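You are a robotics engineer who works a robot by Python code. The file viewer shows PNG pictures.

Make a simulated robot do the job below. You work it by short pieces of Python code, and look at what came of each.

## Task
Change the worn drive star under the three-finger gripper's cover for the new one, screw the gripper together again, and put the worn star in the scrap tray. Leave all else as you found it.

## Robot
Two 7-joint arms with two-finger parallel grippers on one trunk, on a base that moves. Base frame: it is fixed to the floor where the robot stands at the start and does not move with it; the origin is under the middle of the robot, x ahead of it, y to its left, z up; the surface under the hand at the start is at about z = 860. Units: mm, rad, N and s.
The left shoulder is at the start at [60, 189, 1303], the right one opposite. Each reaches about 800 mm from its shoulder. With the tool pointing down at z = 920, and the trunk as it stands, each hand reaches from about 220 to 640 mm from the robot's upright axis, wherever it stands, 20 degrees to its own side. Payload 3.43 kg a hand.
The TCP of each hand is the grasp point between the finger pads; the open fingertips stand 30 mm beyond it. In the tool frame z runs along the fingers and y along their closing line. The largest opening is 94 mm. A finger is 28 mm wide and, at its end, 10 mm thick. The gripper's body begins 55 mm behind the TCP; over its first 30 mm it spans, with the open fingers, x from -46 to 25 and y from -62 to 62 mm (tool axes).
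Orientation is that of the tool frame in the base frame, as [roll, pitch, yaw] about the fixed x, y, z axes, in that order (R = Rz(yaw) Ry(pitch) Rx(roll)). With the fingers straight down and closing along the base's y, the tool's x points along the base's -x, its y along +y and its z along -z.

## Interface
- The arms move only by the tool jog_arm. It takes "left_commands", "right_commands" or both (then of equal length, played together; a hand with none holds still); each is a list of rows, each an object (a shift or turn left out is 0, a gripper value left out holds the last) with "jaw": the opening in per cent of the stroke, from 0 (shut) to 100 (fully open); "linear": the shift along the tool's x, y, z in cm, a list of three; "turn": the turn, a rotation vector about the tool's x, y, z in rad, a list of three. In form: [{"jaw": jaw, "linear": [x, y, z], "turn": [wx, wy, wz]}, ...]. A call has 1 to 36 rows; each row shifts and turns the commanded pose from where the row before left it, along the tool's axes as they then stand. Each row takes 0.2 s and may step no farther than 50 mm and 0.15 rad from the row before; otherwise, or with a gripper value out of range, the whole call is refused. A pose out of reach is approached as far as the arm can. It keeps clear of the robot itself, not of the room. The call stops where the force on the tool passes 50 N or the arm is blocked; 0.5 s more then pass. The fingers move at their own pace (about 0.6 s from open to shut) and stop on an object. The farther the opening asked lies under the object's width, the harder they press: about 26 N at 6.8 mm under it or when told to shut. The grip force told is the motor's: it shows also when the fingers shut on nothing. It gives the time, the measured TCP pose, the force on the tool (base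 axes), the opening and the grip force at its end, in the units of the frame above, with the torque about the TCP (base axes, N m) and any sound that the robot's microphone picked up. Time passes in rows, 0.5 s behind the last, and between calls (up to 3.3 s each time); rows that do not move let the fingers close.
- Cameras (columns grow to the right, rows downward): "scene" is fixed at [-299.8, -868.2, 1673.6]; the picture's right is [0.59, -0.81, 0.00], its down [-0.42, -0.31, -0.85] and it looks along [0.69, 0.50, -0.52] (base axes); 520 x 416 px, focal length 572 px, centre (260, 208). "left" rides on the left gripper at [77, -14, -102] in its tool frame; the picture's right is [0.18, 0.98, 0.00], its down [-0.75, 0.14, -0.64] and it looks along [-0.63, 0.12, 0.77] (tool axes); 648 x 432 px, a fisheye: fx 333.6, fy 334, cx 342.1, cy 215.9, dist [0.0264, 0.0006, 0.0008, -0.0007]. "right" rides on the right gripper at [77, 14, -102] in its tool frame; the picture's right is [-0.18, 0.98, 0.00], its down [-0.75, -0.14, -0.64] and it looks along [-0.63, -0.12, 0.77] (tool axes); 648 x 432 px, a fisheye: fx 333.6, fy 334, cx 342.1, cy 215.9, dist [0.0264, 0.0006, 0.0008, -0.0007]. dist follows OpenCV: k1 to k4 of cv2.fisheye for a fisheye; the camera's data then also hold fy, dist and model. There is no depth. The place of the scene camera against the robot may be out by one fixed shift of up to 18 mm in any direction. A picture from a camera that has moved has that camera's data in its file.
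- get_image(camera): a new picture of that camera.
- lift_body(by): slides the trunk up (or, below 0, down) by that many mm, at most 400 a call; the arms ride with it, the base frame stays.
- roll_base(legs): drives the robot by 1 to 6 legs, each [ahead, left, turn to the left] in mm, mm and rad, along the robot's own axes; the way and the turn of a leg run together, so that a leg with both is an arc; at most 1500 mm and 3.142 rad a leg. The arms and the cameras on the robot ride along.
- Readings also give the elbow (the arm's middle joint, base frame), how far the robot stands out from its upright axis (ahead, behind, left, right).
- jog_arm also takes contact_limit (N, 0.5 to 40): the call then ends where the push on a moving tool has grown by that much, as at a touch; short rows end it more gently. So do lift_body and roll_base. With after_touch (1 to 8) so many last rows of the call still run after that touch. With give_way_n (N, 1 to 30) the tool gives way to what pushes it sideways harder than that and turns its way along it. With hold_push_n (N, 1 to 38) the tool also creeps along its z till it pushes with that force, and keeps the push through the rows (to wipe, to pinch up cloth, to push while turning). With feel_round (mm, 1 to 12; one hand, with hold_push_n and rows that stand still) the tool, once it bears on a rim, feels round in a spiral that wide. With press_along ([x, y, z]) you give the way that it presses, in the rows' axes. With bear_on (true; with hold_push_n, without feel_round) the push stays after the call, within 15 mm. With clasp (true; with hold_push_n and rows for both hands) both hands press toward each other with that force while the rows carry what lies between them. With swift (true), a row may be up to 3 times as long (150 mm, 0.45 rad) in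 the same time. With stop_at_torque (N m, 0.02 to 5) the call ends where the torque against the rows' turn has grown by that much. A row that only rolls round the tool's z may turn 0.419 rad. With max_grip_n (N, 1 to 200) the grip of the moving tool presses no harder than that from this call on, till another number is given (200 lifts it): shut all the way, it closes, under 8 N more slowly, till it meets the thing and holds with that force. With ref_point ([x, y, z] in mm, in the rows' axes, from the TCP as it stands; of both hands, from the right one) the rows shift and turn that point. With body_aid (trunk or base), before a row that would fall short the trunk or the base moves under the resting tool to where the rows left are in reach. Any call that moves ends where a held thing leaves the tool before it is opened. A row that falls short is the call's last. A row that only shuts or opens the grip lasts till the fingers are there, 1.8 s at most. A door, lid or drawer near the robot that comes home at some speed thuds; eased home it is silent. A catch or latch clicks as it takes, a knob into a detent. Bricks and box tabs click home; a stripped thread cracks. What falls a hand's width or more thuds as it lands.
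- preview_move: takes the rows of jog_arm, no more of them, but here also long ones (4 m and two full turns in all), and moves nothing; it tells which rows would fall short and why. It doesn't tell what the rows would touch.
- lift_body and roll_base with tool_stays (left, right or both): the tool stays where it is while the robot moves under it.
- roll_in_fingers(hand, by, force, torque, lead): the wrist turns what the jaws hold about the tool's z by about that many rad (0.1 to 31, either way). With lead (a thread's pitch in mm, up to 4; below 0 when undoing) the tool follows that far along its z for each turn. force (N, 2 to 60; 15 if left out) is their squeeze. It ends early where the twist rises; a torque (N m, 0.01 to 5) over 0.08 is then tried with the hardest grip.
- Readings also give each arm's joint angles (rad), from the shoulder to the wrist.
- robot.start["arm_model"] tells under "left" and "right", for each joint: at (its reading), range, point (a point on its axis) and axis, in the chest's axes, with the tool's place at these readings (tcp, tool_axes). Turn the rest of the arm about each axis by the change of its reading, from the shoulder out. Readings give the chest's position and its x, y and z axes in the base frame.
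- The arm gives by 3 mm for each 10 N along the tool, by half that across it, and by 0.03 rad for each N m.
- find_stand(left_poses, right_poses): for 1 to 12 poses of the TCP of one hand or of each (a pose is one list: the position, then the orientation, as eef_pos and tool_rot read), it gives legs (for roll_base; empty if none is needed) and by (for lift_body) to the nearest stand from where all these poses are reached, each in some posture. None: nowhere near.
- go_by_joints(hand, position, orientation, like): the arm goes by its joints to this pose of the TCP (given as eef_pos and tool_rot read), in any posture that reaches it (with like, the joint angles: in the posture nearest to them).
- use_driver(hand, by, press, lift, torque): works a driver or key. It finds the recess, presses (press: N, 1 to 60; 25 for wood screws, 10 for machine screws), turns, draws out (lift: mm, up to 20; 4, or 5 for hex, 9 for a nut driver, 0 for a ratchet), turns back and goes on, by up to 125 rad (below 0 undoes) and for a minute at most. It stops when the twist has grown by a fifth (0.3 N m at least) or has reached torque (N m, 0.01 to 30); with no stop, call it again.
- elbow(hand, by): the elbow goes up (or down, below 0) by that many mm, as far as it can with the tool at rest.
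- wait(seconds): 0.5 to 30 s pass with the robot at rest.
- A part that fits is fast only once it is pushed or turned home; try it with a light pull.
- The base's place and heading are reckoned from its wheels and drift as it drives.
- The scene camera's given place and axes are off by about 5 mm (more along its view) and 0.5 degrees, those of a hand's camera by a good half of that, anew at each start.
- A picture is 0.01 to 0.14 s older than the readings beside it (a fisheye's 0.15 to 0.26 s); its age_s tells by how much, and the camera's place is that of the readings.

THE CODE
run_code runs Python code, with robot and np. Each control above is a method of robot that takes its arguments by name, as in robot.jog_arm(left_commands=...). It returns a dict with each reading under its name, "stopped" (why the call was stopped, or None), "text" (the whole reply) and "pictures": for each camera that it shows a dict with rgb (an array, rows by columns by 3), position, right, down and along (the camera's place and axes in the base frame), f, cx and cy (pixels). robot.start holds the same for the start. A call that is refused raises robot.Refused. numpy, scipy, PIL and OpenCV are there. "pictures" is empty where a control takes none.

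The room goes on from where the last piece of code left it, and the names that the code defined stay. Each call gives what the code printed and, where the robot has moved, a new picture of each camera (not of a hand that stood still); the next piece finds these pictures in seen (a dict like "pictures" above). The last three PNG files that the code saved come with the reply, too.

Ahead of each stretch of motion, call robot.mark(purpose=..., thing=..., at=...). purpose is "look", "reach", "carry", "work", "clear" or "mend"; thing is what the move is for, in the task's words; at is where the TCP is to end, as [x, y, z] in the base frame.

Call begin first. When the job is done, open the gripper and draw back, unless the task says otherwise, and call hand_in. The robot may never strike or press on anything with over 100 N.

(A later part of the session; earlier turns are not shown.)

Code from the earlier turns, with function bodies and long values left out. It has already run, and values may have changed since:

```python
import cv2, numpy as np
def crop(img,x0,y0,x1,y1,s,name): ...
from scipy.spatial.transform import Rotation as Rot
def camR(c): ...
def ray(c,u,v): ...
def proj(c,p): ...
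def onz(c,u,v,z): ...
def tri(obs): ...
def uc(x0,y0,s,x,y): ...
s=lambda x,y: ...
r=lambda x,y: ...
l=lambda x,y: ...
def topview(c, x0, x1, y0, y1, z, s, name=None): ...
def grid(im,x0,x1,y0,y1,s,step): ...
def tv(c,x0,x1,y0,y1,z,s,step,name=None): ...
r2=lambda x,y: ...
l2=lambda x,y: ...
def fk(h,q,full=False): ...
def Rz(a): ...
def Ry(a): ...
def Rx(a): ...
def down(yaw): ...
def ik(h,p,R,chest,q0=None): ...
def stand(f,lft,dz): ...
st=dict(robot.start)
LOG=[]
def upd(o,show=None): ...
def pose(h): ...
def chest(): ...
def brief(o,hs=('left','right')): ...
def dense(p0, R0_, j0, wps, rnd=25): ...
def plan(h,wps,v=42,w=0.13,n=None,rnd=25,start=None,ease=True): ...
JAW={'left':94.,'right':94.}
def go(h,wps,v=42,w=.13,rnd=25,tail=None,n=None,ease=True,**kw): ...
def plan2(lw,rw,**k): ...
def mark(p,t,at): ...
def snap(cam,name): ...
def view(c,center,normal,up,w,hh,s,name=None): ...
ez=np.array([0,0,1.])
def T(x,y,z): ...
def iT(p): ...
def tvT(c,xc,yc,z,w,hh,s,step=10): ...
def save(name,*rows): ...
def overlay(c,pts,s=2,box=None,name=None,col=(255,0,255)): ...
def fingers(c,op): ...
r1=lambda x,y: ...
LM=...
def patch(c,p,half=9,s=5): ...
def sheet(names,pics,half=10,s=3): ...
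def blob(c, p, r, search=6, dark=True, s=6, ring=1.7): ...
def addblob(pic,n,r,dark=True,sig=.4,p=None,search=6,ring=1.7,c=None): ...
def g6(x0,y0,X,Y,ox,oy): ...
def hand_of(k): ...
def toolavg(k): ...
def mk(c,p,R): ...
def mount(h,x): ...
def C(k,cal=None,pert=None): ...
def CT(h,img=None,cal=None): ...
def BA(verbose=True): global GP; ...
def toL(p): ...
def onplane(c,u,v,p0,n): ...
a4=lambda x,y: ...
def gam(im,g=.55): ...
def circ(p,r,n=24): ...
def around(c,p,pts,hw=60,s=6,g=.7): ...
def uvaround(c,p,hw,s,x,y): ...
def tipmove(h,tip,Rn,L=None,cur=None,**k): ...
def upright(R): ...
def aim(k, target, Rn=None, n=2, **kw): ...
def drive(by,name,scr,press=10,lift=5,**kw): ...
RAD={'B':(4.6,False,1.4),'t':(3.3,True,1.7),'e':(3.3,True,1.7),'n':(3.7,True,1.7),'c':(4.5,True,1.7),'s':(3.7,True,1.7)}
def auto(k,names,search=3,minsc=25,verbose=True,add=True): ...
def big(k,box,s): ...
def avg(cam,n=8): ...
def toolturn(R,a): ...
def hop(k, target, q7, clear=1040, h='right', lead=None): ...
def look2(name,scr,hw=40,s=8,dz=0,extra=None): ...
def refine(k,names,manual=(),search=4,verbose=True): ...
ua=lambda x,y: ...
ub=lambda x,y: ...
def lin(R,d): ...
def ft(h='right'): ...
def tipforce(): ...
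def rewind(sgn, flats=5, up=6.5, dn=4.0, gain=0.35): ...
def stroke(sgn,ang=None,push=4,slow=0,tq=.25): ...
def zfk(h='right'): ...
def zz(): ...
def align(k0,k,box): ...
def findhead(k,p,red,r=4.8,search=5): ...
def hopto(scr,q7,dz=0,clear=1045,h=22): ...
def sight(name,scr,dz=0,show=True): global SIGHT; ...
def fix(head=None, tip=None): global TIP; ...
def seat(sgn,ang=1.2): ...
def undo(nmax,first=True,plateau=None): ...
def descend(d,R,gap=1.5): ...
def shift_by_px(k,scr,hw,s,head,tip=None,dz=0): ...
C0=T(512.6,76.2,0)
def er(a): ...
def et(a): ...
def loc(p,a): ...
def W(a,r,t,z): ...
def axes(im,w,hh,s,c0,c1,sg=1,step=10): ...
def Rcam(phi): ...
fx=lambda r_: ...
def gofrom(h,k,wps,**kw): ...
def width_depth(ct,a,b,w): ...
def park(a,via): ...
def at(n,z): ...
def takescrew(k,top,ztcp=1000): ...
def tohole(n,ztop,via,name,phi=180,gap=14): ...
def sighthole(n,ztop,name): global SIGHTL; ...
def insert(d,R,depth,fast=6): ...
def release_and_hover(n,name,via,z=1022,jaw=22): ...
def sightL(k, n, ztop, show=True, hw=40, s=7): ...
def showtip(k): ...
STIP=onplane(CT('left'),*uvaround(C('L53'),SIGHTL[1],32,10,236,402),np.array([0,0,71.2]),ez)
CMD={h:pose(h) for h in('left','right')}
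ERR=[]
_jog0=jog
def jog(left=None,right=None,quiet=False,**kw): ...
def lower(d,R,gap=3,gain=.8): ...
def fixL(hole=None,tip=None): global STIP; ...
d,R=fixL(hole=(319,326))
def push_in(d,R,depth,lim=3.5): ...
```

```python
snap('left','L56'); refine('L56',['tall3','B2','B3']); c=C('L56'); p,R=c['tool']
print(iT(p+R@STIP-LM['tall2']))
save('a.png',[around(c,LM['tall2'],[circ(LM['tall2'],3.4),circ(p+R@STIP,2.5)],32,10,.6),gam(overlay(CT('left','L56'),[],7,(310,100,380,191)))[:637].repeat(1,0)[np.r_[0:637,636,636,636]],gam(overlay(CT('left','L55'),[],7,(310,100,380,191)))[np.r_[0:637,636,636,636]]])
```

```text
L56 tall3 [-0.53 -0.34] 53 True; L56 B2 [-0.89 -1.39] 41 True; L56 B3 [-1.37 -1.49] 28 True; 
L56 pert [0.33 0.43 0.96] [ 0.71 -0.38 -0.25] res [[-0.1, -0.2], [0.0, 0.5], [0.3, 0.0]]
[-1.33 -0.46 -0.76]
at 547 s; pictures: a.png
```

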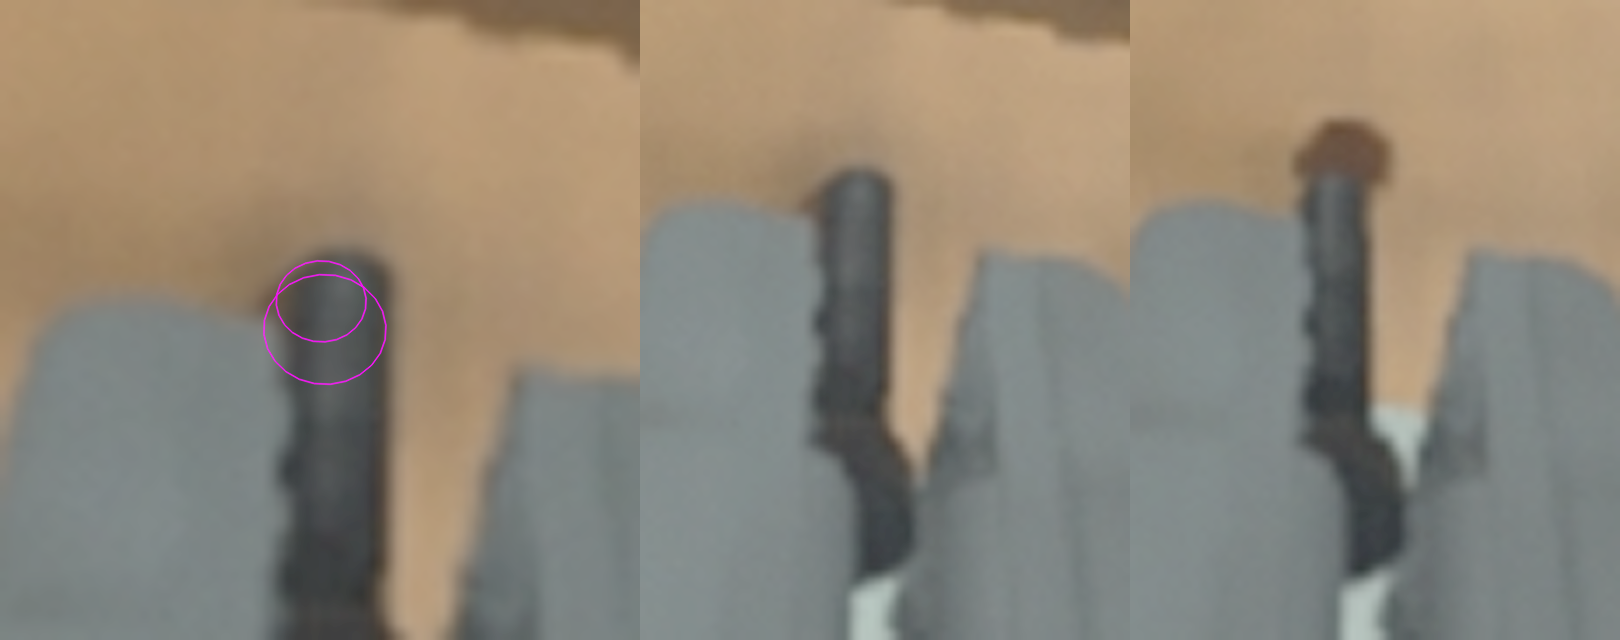

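```python
STIP=np.array([-3.9,.6,71.2]); R=pose('left')[1]; d=T(2.0,-1.3,0)
mark('mend','cover screw',at('tall2',934))
o=jog(left=[lin(R,d+[0,0,6]),lin(R,[0,0,-4])],quiet=True)
o=jog(left=[lin(R,[0,0,-5])]*7,contact_limit=3.5,quiet=True); print(o['stopped']); ft('left')
```

```text
e l [0.97 0.66 0.4 ] [0. 0. 0.]
stopped in row 7 (left hand): the force on the tool changed by as much as was asked; the commanded pose now lies on the row's line, as far along as the tool got
   F tool [-0.05 -0.2  -0.5 ] T tool [-0.01 -0.02 -0.01] q7 0.899 z 933.2 open 8.8
at 550 s; pictures: scene, left
```

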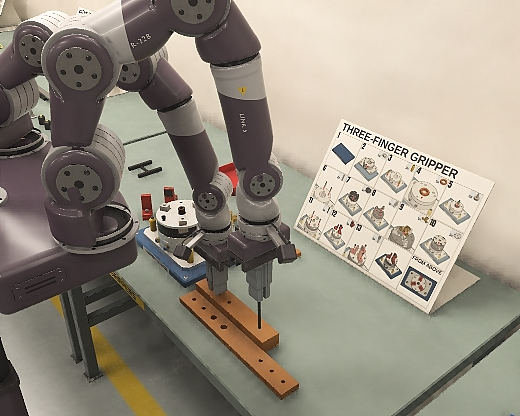

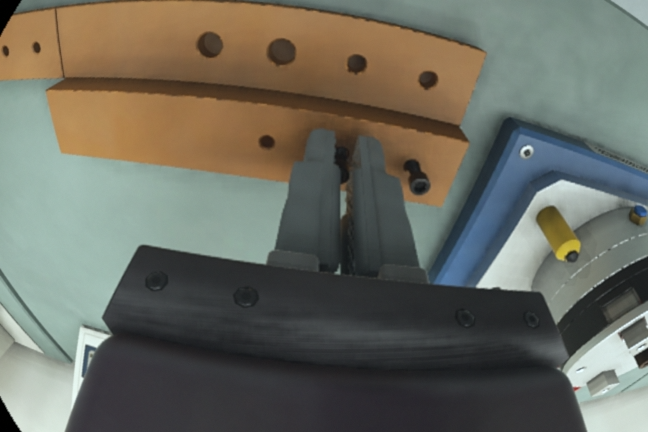

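```python
def approach(h,via,tgt,Rn,jaw=None,drop=15,pre=None,start=None,**k):
    rows=(pre or [])+plan(h,via+[(tgt+[0,0,drop+25],Rn,jaw),(tgt+[0,0,drop],Rn,jaw)],rnd=k.pop('rnd',30),start=start,**k)
    return rows+[lin(Rn,[0,0,-drop*f_]) for f_ in(.45,.35,.2)]+[{}]
def release_and_hover(n,name,via,z=1020,jaw=22,thing='cover screw'):
    p,R=pose('left'); mark('clear',thing,p+[0,0,25]); JAW['left']=jaw
    rows=approach('left',[(p+[0,0,40],R)]+via,at(n,z),Rcam(180),pre=[{'jaw':jaw/.94}])
    mark('reach','cover screw',at(n,z-20))
    o=jog(left=rows,quiet=True); snap('left','L'+name)
def tohole(n,ztop,via,name,phi=180,gap=14,show=True):
    Rn=Rcam(phi); tgt=at(n,ztop+gap)-Rn@STIP
    mark('carry','cover screw',tgt-[0,0,gap+30])
    o=jog(left=approach('left',via,tgt,Rn,rnd=40),quiet=True)
    return sighthole(n,ztop,name)
release_and_hover('cN','57',[(T(462,-80,1045),None)])
top=sightL('L57','cN',976.8,False)
o=takescrew('L57',top); ztake=LOG[-3]['left_eef_pos'][2]
snap('left','L58'); STIP=np.array([0,.6,67.5+ztake-998.7]); save('b.png',showtip('L58'))
if o['stopped'] is None:
    d,R=tohole('tall3',891.3,[(T(455,40,1062),None),(T(460,-90,1055),None)],'59')
```

```text
e l [ 1.89 -0.31  0.1 ] [-4. -3. -1.]
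head vs map [-0.86 -1.09] in tool [ 2.47 -0.38 43.44] lean [ 3.18 -3.88]
   e l [3.26 0.5  1.14] [ 2. -5. -3.]
   F tool [-0.43  0.32  1.1 ] T tool [-0.01 -0.02  0.01] q7 0.473 z 1000.9 open 8.9
   e l [1.44 1.32 0.15] [ 2. -7. -3.]
None
   e l [1.36 0.96 0.85] [ 2. -5. -3.]
   F tool [ 0.45 -0.23 -0.2 ] T tool [-0.01 -0.02 -0.  ] q7 0.44 z 1054.6 open 8.9
   e l [-1.41  0.5   1.21] [ 1. -1. -5.]
hole-tip [  0.9    0.29 -14.49] score 45 vs map [-1.12  0.01] lean [-4.63 -1.  ]
at 560 s; pictures: scene, left, b.png, a.png
```

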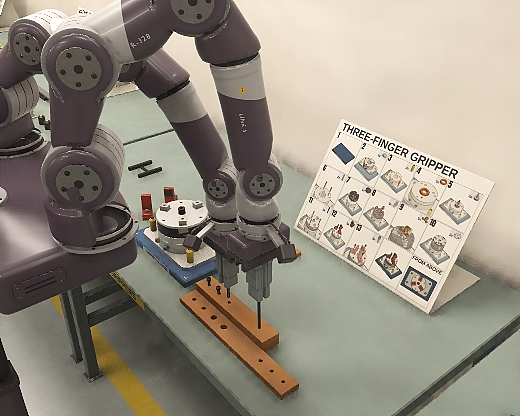

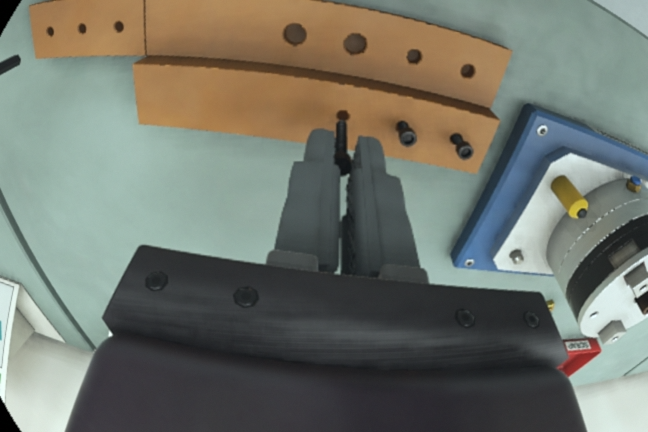

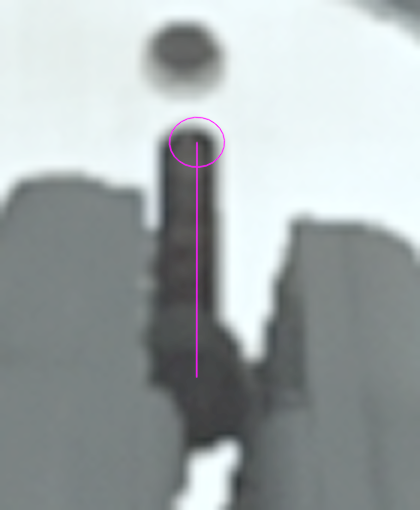

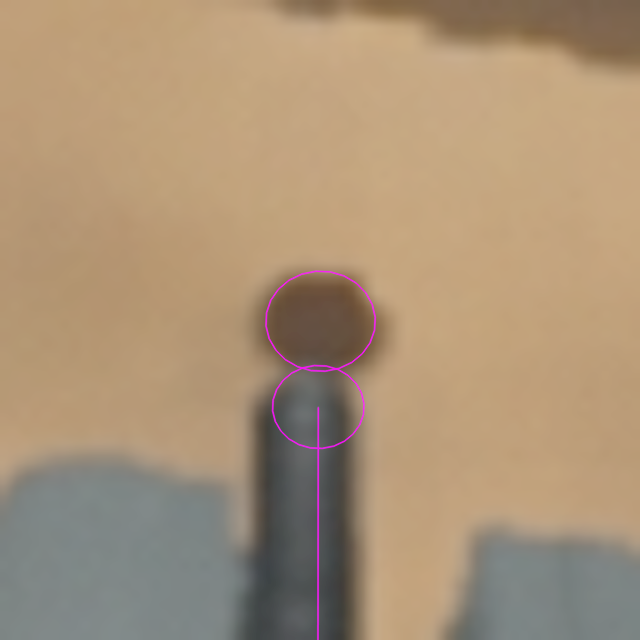

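```python
d,R=fixL(hole=(321,324),tip=(303,422))
def insert(d,R,depth,lim=3.5):
    h=-d[2]-2.5; n=int(np.ceil((depth+2.5)/5))
    o=jog(left=[lin(R,[d[0],d[1],-h*.25]),lin(R,[0,0,-h*.45]),lin(R,[0,0,-h*.3])],quiet=True)
    o=jog(left=[lin(R,[0,0,-(depth+2.5)/n])]*n,contact_limit=lim,quiet=True); print('insert:',o['stopped'] and o['stopped'][:20],'of',n); ft('left')
    p,R=pose('left'); print('tip z',(p+R@STIP)[2]); return o
o=insert(d,R,32)
```

```text
STIP [-1.05 -0.03 69.7 ] hole-tip [  0.03   1.01 -14.48]
   e l [ 0.07 -0.29  1.39] [ 1. -1. -5.]
insert: stopped in row 2 (le of 7
   F tool [-0.72 -0.01 -1.2 ] T tool [ 0.03 -0.01  0.  ] q7 0.955 z 961.1 open 8.8
tip z 891.394954343785
at 562 s; pictures: scene, left
```

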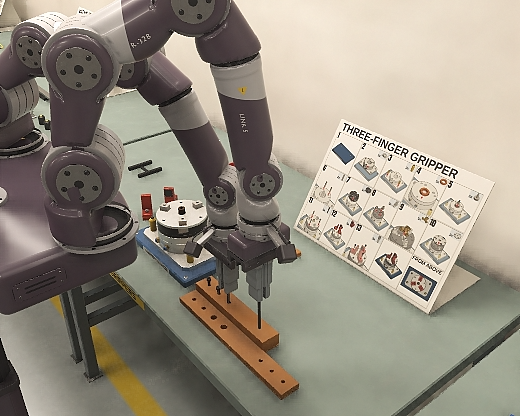

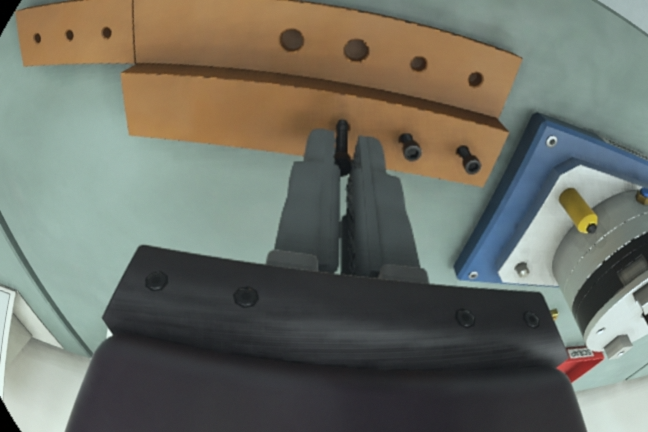

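```python
snap('left','L60'); refine('L60',['B2','B3']); c=C('L60'); p,R=c['tool']
print(iT(p+R@STIP-LM['tall3']))
save('a.png',[around(c,LM['tall3'],[circ(LM['tall3'],3.4),circ(p+R@STIP,2.5)],22,14,.6),around(c,LM['tall3'],[],22,14,.6)])
for e in LOG[-3:]: print(iT(e['left_eef_pos']),e['left_joint angles'])
```

```text
L60 B2 [-0.55 -0.57] 31 True; L60 B3 [-1.76 -1.08] 23 False; 
L60 pert [0.39 0.11 0.29] [ 0.22 -0.16 -0.22] res [[0.0, 0.1]]
[-1.13 -1.29  0.42]
[ 459.83 -176.43  975.8 ] [-0.958, 0.838, 0.527, 1.283, 0.009, 0.494, 0.955]
[ 461.33 -176.23  964.  ] [-0.958, 0.869, 0.529, 1.262, 0.009, 0.48, 0.956]
[ 460.7  -176.92  961.1 ] [-0.958, 0.876, 0.529, 1.257, 0.01, 0.478, 0.955]
at 562 s; pictures: a.png
```

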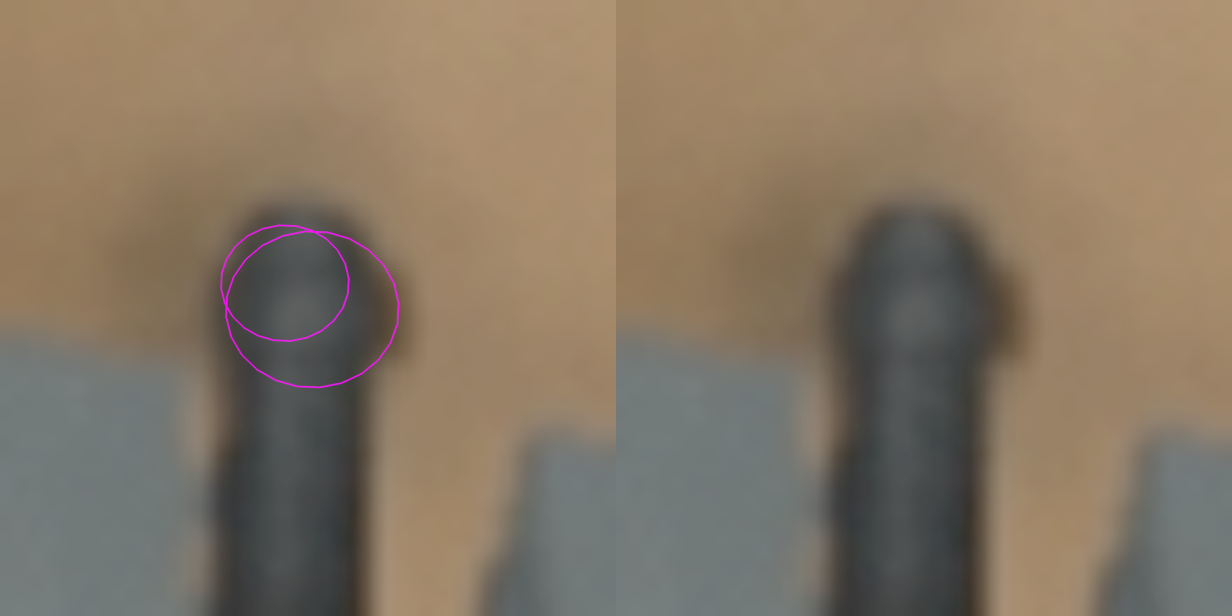

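```python
def tang(h):
    p=pose(h)[0]; cp,cR=chest(); sh=cp+cR@np.array([58,189 if h=='left' else -189,0]); r_=p-sh; r_[2]=0; r_/=np.linalg.norm(r_); return np.cross(ez,r_)
R=pose('left')[1]; t_=tang('left'); d=T(2.2,.75,0)-t_*.58
mark('mend','cover screw',at('tall3',932))
o=jog(left=[lin(R,d+t_*2.5+[0,0,7]),lin(R,-t_*2.5+[0,0,-1]),lin(R,[0,0,-4])],quiet=True); print(st['left_joint angles'])
o=jog(left=[lin(R,[0,0,-5])]*7,contact_limit=3.5,quiet=True); print(o['stopped']); ft('left'); print(st['left_joint angles'])
```

```text
e l [0.61 0.53 0.4 ] [ 2. -2. -0.]
[-0.953, 0.874, 0.527, 1.258, 0.009, 0.482, 0.949]
stopped in row 7 (left hand): the force on the tool changed by as much as was asked; the commanded pose now lies on the row's line, as far along as the tool got
   F tool [ 0.77  2.38 -1.09] T tool [-0.05 -0.02  0.02] q7 0.948 z 934.3 open 8.8
[-0.953, 0.965, 0.524, 1.196, 0.01, 0.457, 0.948]
at 565 s; pictures: scene, left
```

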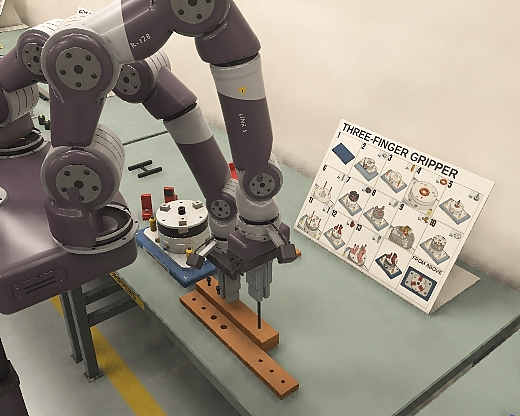

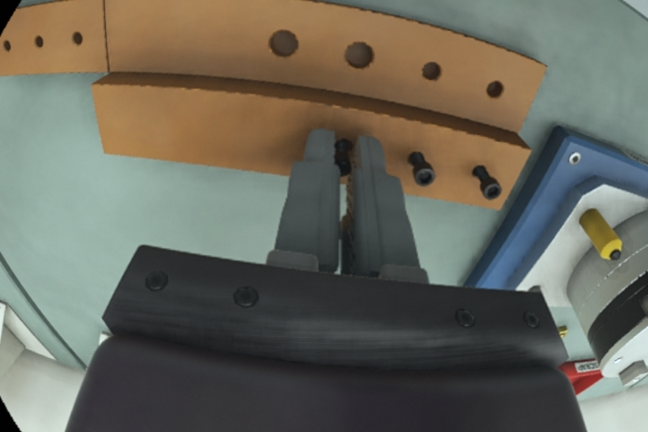

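```python
p,R=pose('left'); mark('clear','cover screw',p+[0,0,25]); JAW['left']=22
rows=approach('left',[(p+[0,0,45],R),(T(475,-90,1045),None,26)],C0+[0,0,1024],Rcam(180),jaw=30,pre=[{'jaw':22/.94}])
mark('reach','worn drive star',C0+[0,0,1000])
o=jog(left=rows,quiet=True); snap('left','L61'); refine('L61',['B3','B4','startop']); c=C('L61')
save('a.png',[around(c,C0+[0,0,980],[circ(C0+[0,0,980.3],9),circ(C0+[0,0,967.5],9.7)],50,6),cv2.resize(tvT(c,512.6,76.2,967.5,130,130,5),(600,600))])
```

```text
e l [-0.47  2.94  1.7 ] [-6. -4. -1.]
L61 B3 [-0.24  1.39] 33 True; L61 B4 [-0.52 -0.95] 26 True; L61 startop [-1.83 -0.63] 76 True; 
L61 pert [-0.58 -0.02  1.67] [ 0.02 -0.1  -0.29] res [[-0.5, -0.2], [0.3, 0.1], [0.4, 0.5]]
at 568 s; pictures: scene, left, a.png
```

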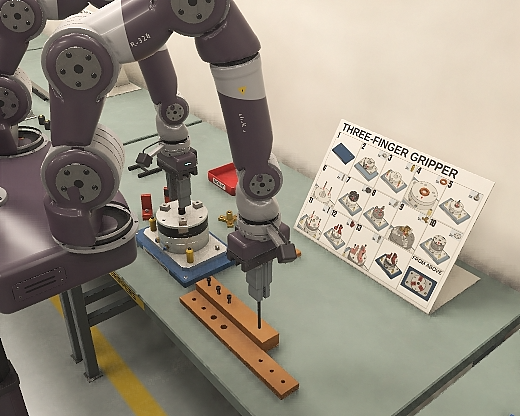

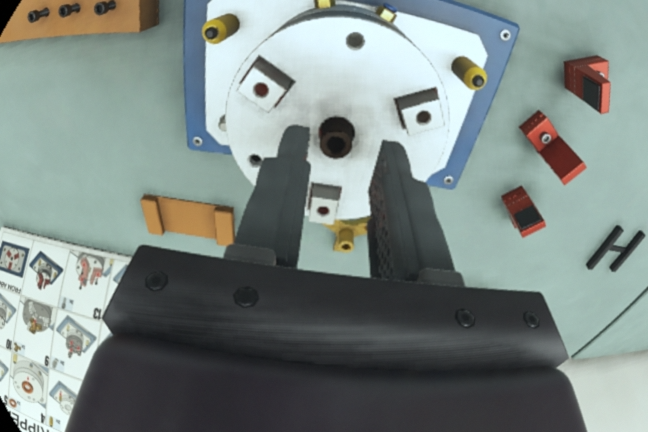

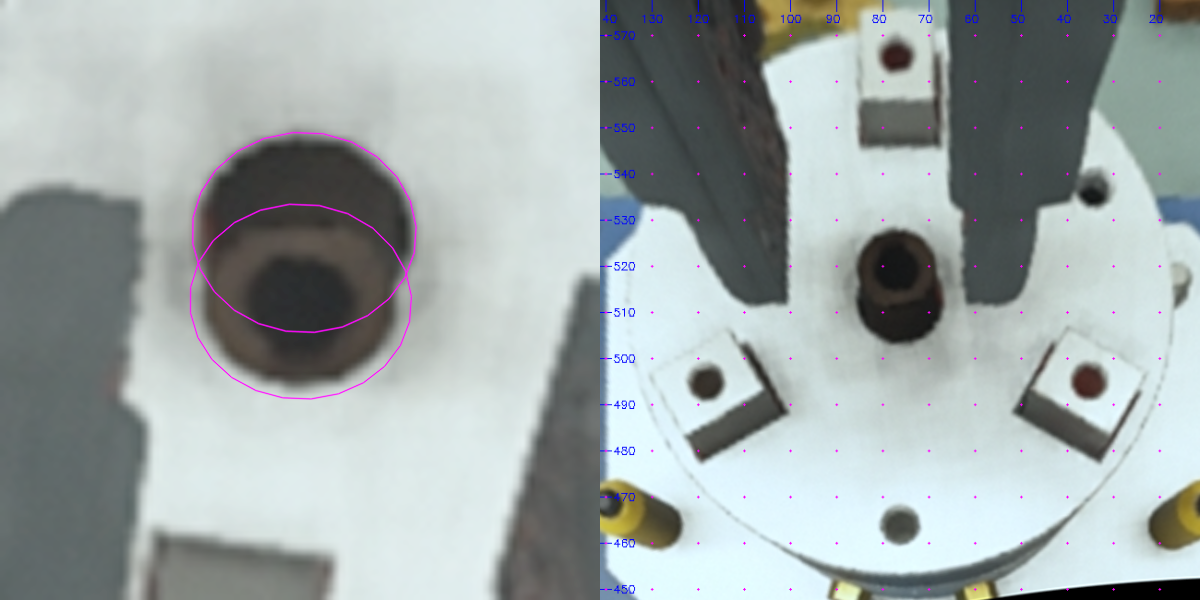

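```python
o=gofrom('left','L61',[(C0+[0,0,999.5],Rcam(180),26)],v=12,tail=[{},{'jaw':0}],quiet=True); ft('left')
STARPICK=pose('left'); snap('left','L62'); print(iT(STARPICK[0]))
mark('carry','worn drive star with the cover',C0+[0,0,1030])
o=jog(left=[{'linear':[0,0,-.15]}]*2+[{'linear':[0,0,-.3]}]*2+[{}]*3,contact_limit=12,quiet=True); print(o['stopped']); ft('left')
snap('left','L63'); snap('scene','S63'); save('a.png',[big('S48',(145,190,220,260),8),big('S63',(145,190,220,260),8)])
```

```text
e l [-1.38  4.18  0.4 ] [-5. -7.  1.]
   F tool [-1.02  1.72 -9.39] T tool [ 0.08  0.05 -0.02] q7 0.36 z 997.5 open 15.4
[512.4   77.76 997.5 ]
   e l [-1.39  2.99 -1.  ] [-2. -5.  3.]
None
   F tool [-0.51  0.75  2.5 ] T tool [ 0.02 -0.01  0.01] q7 0.372 z 1005.1 open 15.5
at 571 s; pictures: scene, left, a.png
```

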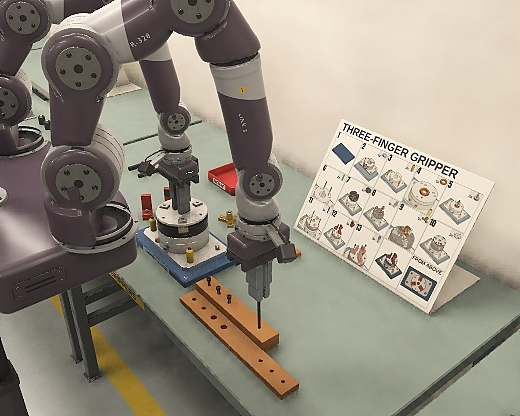

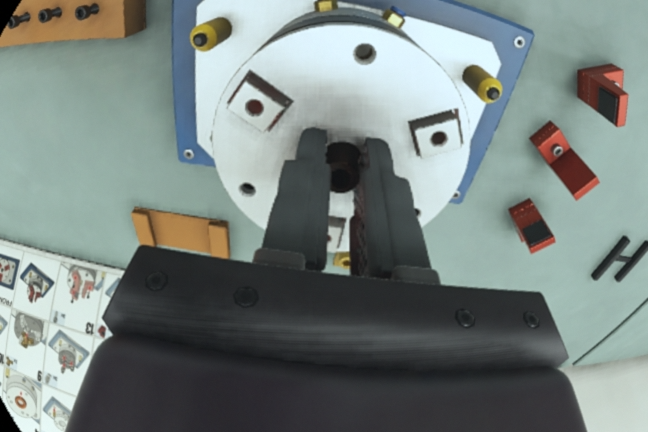

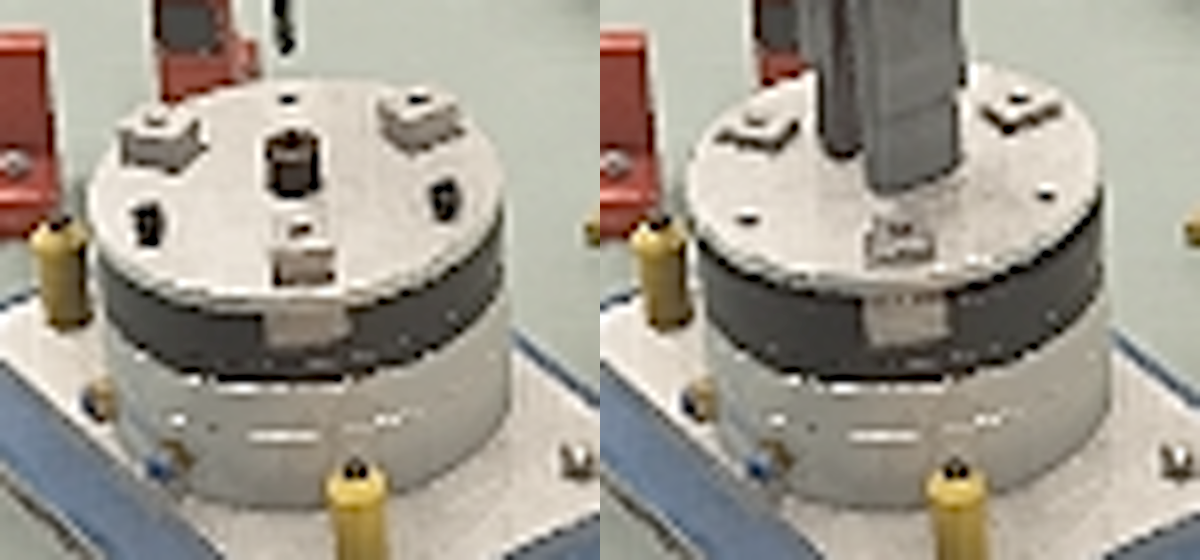

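```python
o=jog(left=[{'linear':[0,0,-.5]}]*5,contact_limit=6,quiet=True); print(o['stopped']); ft('left')
snap('left','L64')
CP=T(585,-185,0)
if o['stopped'] is None:
    p,R=pose('left')
    mark('carry','worn drive star with the cover',CP+[0,0,905])
    o=jog(left=plan('left',[(p+[0,0,12],Rcam(180)),(T(570,-110,1040),None),(CP+[0,0,990],None),(CP+[0,0,935],None)],v=26,rnd=40),quiet=True); ft('left')
    snap('left','L65')
```

```text
e l [-1.03  1.91 -1.1 ] [-2. -3.  1.]
None
   F tool [-0.42 -0.42  3.3 ] T tool [0.   0.01 0.  ] q7 0.37 z 1030.0 open 15.5
   e l [ 0.25  1.05 -0.22] [ 2. -5.  5.]
   F tool [-0.24 -0.15  2.3 ] T tool [-0.   -0.05 -0.  ] q7 0.791 z 935.1 open 15.5
at 576 s; pictures: scene, left
```

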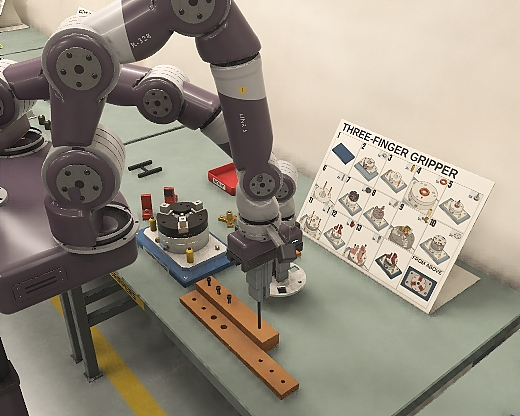

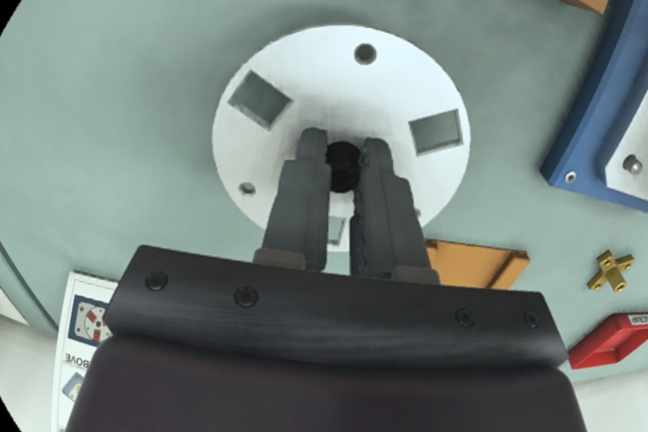

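```python
R=pose('left')[1]
o=jog(left=[lin(R,[0,0,-13]),lin(R,[0,0,-9])],quiet=True)
o=jog(left=[lin(R,[0,0,-3])]*4,contact_limit=5,quiet=True); print(o['stopped']); ft('left')
COVERPARK=pose('left'); print(iT(COVERPARK[0]))
o=jog(left=[{'jaw':32}],quiet=True); snap('left','L66')
# new star's arms from the first pictures
c=C('L1'); save('a.png',[tvT(c,672,112,867,80,80,7),tvT(C('R24'),672,112,867,80,80,7)])
snap('scene','S66'); save('b.png',big('S66',(145,190,220,260),10))
```

```text
e l [-0.3   2.76  0.78] [ 2. -5.  5.]
stopped in row 4 (left hand): the force on the tool changed by as much as was asked; the commanded pose now lies on the row's line, as far along as the tool got
   F tool [0.76 0.1  2.8 ] T tool [-0.03  0.01  0.01] q7 0.792 z 905.1 open 15.5
[ 584.7  -187.05  905.1 ]
   e l [-0.74  2.7   1.4 ] [-0.  2.  0.]
at 579 s; pictures: scene, left, a.png, b.png
```

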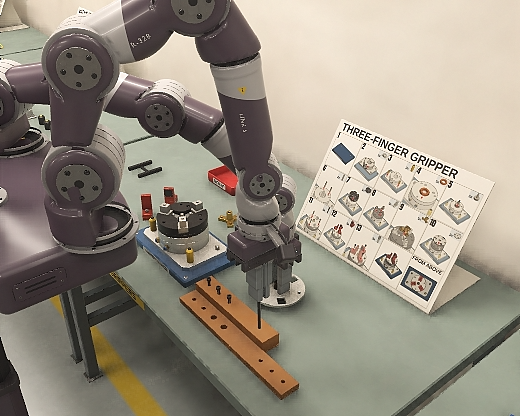

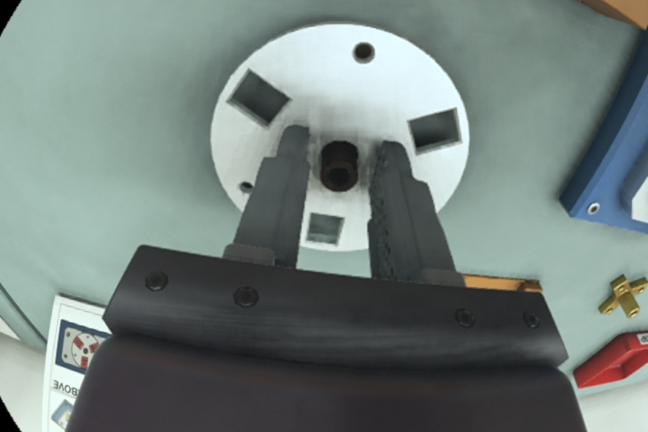

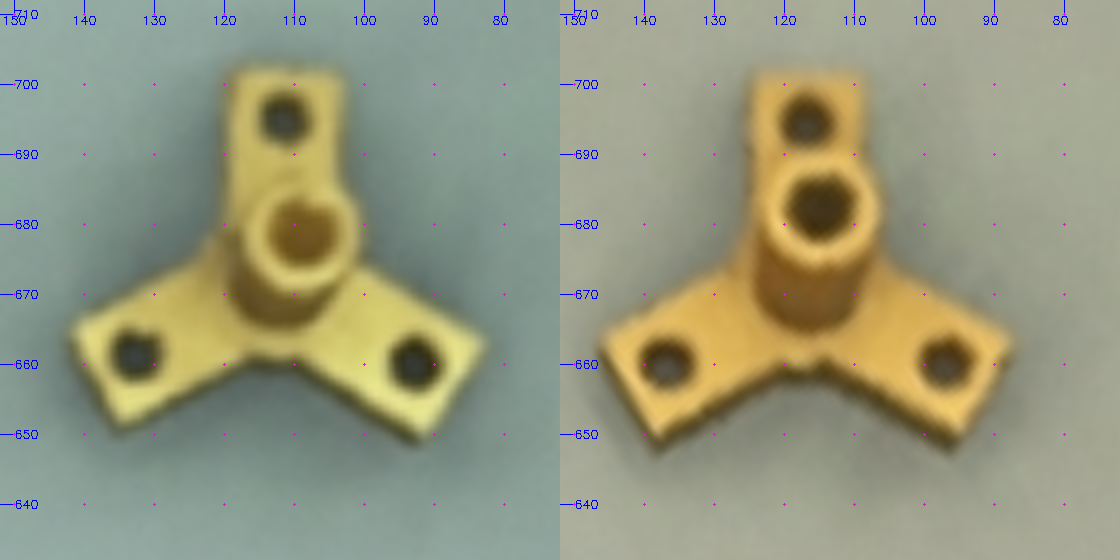

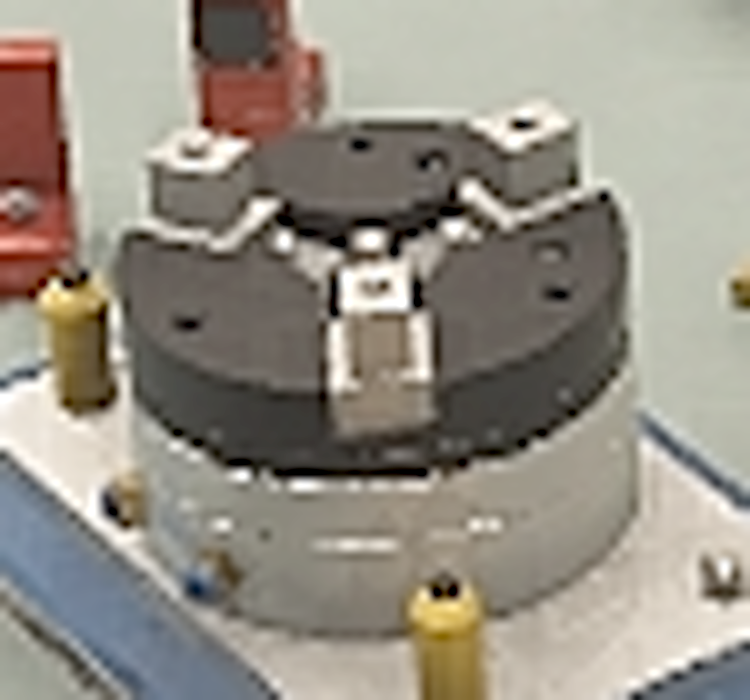

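```python
p,R=pose('left'); NS=T(672.2,112.1,0)
mark('clear','worn drive star with the cover',p+[0,0,45])
rows=approach('left',[(p+[0,0,75],R),(T(650,-40,1010),None)],NS+[0,0,930],Rcam(178),jaw=30)
mark('reach','new drive star',NS+[0,0,904])
o=jog(left=rows,quiet=True); snap('left','L67'); c=C('L67')
def starfit(c,cen,ang,z,rr=23,angs=(120,240),dark=True,r=3.6):
    out=[]
    for a in angs:
        uv,q,sc=blob(c,cen+er(a+ang)*rr+[0,0,z-cen[2]],r,3,dark,ring=1.5); out.append(q); print(a,iT(q),round(float(sc)))
    return out
h=starfit(c,NS,-2,867); p,R=c['tool']
dv=iT(h[0]-h[1]); ang=np.degrees(np.arctan2(-dv[0],dv[1])); cen=(h[0]+h[1])/2+er(ang)*np.linalg.norm(dv)/np.sqrt(12)
print('ang',ang,'r',np.linalg.norm(dv)/np.sqrt(3),'centre',iT(cen),'tool',iT(p))
save('a.png',around(c,cen,[circ(x,3.6) for x in h]+[circ(np.r_[cen[:2],889],7.8)],70,5))
```

```text
e l [ 0.91  1.07 -0.98] [-6.  6. -5.]
120 [661.78 132.62 867.  ] 67
240 [660.22  92.62 867.  ] 62
ang -2.2424978742172295 r 23.112673015909984 centre [672.55 112.17 867.  ] tool [674.1 110.2 926.8]
at 583 s; pictures: scene, left, a.png
```

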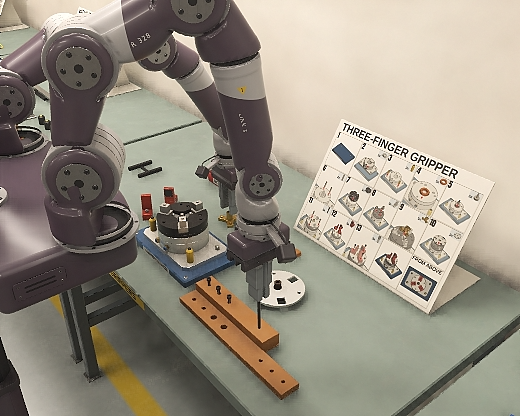

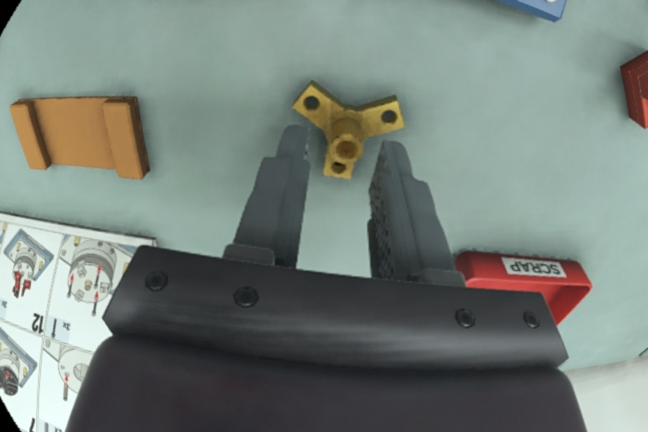

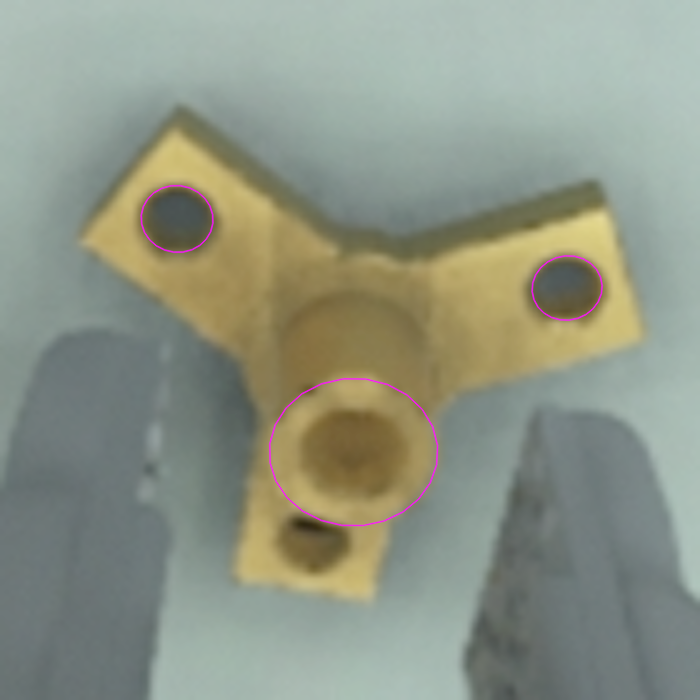

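```python
o=gofrom('left','L67',[(np.r_[cen[:2],904],Rcam(177.8),24)],v=12,tail=[{'jaw':0}],quiet=True); ft('left')
snap('left','L68'); c=C('L68'); p,R=c['tool']; zg=p[2]
mark('carry','new drive star',C0+[0,0,998])
rows=approach('left',[(p+[0,0,120],R),(T(620,100,1062),None)],C0+[0,0,1030],Rcam(180),v=34,drop=12)
o=jog(left=rows,quiet=True); snap('left','L69'); refine('L69',['B1','B2','B3','B4']); c=C('L69'); print(iT(c['tool'][0]),zg)
save('a.png',around(c,C0+[0,0,960],[],105,5,.6))
```

```text
e l [-0.13  3.05 -0.19] [-8.  1. -5.]
   F tool [-0.26  0.19 -0.8 ] T tool [ 0.05 -0.01 -0.  ] q7 0.117 z 905.8 open 15.0
   e l [ 1.94  2.19 -0.8 ] [-7.  6. -6.]
L69 B1 [-0.02 -1.21] 38 True; L69 B3 [ 0.48 -0.51] 29 True; L69 B4 [ 0.2  -1.07] 25 False; 
L69 pert [-0.01  0.63  0.25] [ 0.83  0.12 -1.14] res [[0.2, 0.2], [-0.1, -0.2]]
[ 514.76   73.97 1029.06] 905.5850534527369
at 588 s; pictures: scene, left, a.png
```

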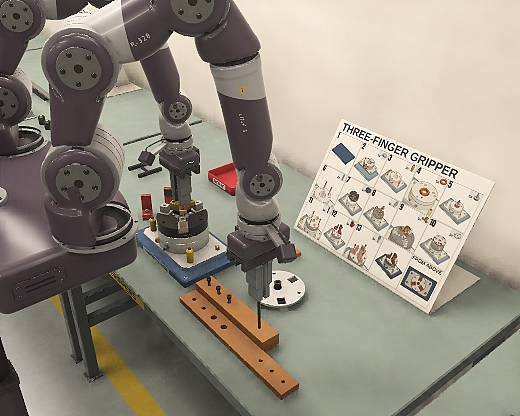

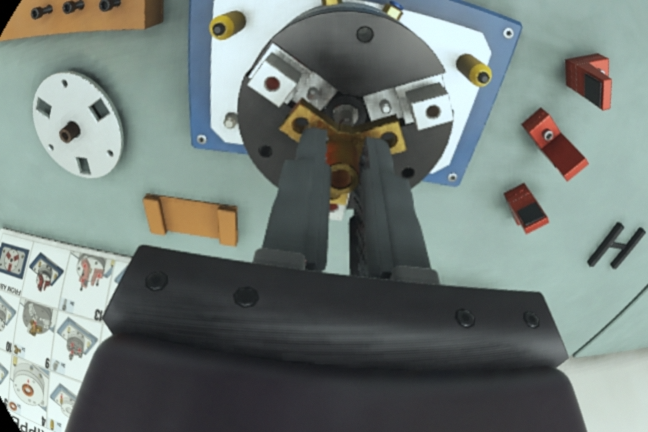

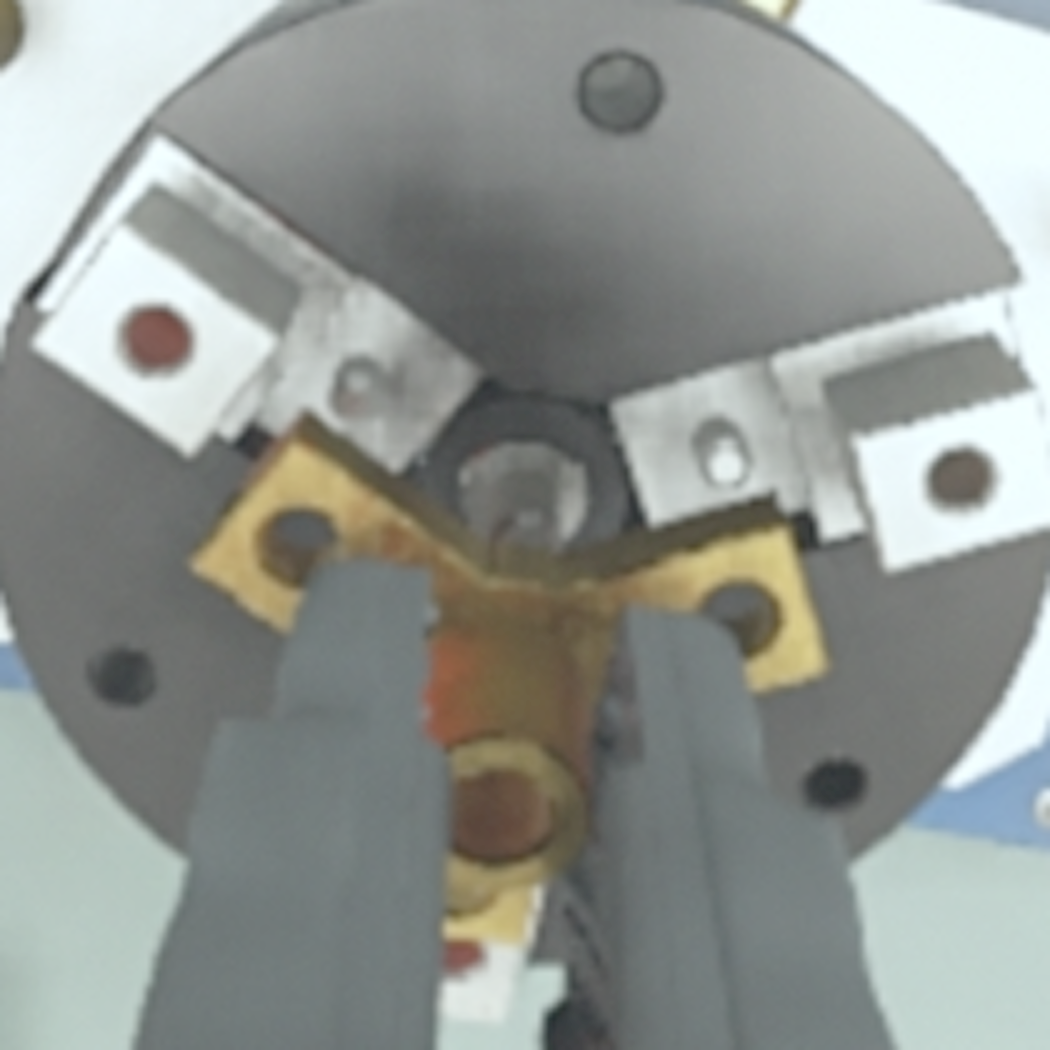

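```python
ua=lambda x,y:uvaround(c,C0+[0,0,960],105,5,x,y); p,R=c['tool']
for z in(956,959,962): 
    a,b=onz(c,*ua(352,398),z),onz(c,*ua(727,464),z); print(z,'pin tops',loc(a,240),loc(b,120),np.linalg.norm(a-b))
for z in(951,953):
    a,b=onz(c,*ua(360,380),z),onz(c,*ua(719,444),z); print(z,'pin bases',loc(a,240),loc(b,120))
for z in(976,978,980): print(z,'boss holes',loc(onz(c,*ua(157,341),z),240),loc(onz(c,*ua(961,479),z),120))
for z in(962,963.5,965): print(z,'disc holes',loc(onz(c,*ua(620,93),z),180),loc(onz(c,*ua(122,677),z),300),loc(onz(c,*ua(835,784),z),60))
ct=CT('left')
hs=[onplane(ct,*ua(*xy),np.array([0,0,38.6]),ez) for xy in((298,545),(741,620))]; hub=onplane(ct,*ua(497,815),np.array([0,0,16.6]),ez)
print('star holes in tool',hs,np.linalg.norm(hs[0]-hs[1]),'hub top',hub)
dv=hs[1]-hs[0]; an=np.arctan2(-dv[0],dv[1]); SC=(hs[0]+hs[1])/2-np.array([np.cos(an),np.sin(an),0])*np.linalg.norm(dv)/np.sqrt(12); print('centre in tool',SC,'angle',np.degrees(an))
print('world: centre',iT(p+R@SC-C0),'holes',loc(p+R@hs[0],240),loc(p+R@hs[1],120),'lean',iT(R[:,2])*1000)
```

```text
956 pin tops [ 23.02   1.46 956.  ] [ 22.85  -1.53 956.  ] 41.22020736127644
959 pin tops [ 23.48   0.48 959.  ] [ 22.84  -0.28 959.  ] 40.500643436181655
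962 pin tops [ 23.94  -0.5  962.  ] [ 22.84   0.97 962.  ] 39.781079511086894
951 pin bases [ 22.87   0.88 951.  ] [ 22.67  -1.   951.  ]
953 pin bases [ 23.17   0.25 953.  ] [ 22.67  -0.2  953.  ]
976 boss holes [ 44.05   1.77 976.  ] [ 44.66  -1.66 976.  ]
978 boss holes [ 44.12   1.02 978.  ] [ 44.38  -0.72 978.  ]
980 boss holes [ 44.19   0.28 980.  ] [ 44.09   0.23 980.  ]
962 disc holes [ 48.41  -0.11 962.  ] [ 48.9    0.27 962.  ] [ 48.55  -0.05 962.  ]
963.5 disc holes [ 48.62   0.03 963.5 ] [ 48.25  -0.37 963.5 ] [ 47.66   0.45 963.5 ]
965 disc holes [ 48.84   0.17 965.  ] [ 47.6   -1.01 965.  ] [ 46.78   0.95 965.  ]
star holes in tool [array([  9.94, -20.38,  38.6 ]), array([ 9.86, 20.49, 38.6 ])] 40.87251908446981 hub top [-1.13 -0.14 16.6 ]
centre in tool [-1.9   0.03 38.6 ] angle 0.10823599992169869
world: centre [  3.84  -2.13 990.45] holes [ 23.52   4.28 990.47] [ 19.83  -2.38 990.55] lean [  -5.49    1.87 -999.98]
at 588 s; pictures: none, as the robot has not moved
```

```python
SC=np.array([-1.3,0,38.6])
def shiftrows(h,R,d,s1,dz=0,over=2.2):
    # sideways shift that ends with the shoulder joint moving in the sense s1
    t_=tang(h); d=np.r_[d[:2],0]
    if (d@t_)*s1>=0 or abs(d@t_)<.25: return [lin(R,d+[0,0,dz])]
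    return [lin(R,d-s1*t_*over+[0,0,dz/2]),lin(R,s1*t_*over+[0,0,dz/2])]
d=C0-(p+R@SC)
o=jog(left=shiftrows('left',R,d,-1,-4)+[lin(R,[0,0,-8]),lin(R,[0,0,-5]),lin(R,[0,0,-2.5]),{}],quiet=True)
LM.update({'bR':W(240,44.15,0.1,980),'bL':W(120,44.15,0.1,980),'bF':W(0,44.15,0,980),'gN':W(180,48.5,0,962.5),'gR':W(300,48.6,0,962.5),'gL':W(60,48.5,0,962.5)})
RAD.update({'b':(3.0,True,1.7),'g':(3.3,True,1.5)})
snap('left','L70'); refine('L70',['bR','bL','gR','gL','B1']); c=C('L70'); p,R=c['tool']
print('star centre off',iT(p+R@SC-C0),'yaw',np.degrees(np.arctan2(*iT(-R[:,0])[1::-1])))
save('a.png',around(c,C0+[0,0,960],[circ(W(a,23,0,960),2.5) for a in(120,240)]+[circ(LM[n],3) for n in('bR','bL','gN','gR','gL')],115,4,.6))
```

```text
e l [0.5  3.05 0.21] [-7.  6. -6.]
L70 bR [-1.17 -0.1 ] 133 True; L70 bL [-1.41 -0.07] 147 True; L70 gR [-1.29  0.1 ] 23 False; L70 gL [-2.45  3.08] 4 False; L70 B1 [-1.48 -0.18] 42 True; 
L70 pert [ 1.23 -0.28  0.02] [ 0.16 -0.39 -0.75] res [[0.1, -0.2], [-0.1, 0.2], [-0.0, 0.1]]
star centre off [ -0.35   0.27 971.93] yaw -0.10819655325165661
at 589 s; pictures: scene, left, a.png
```

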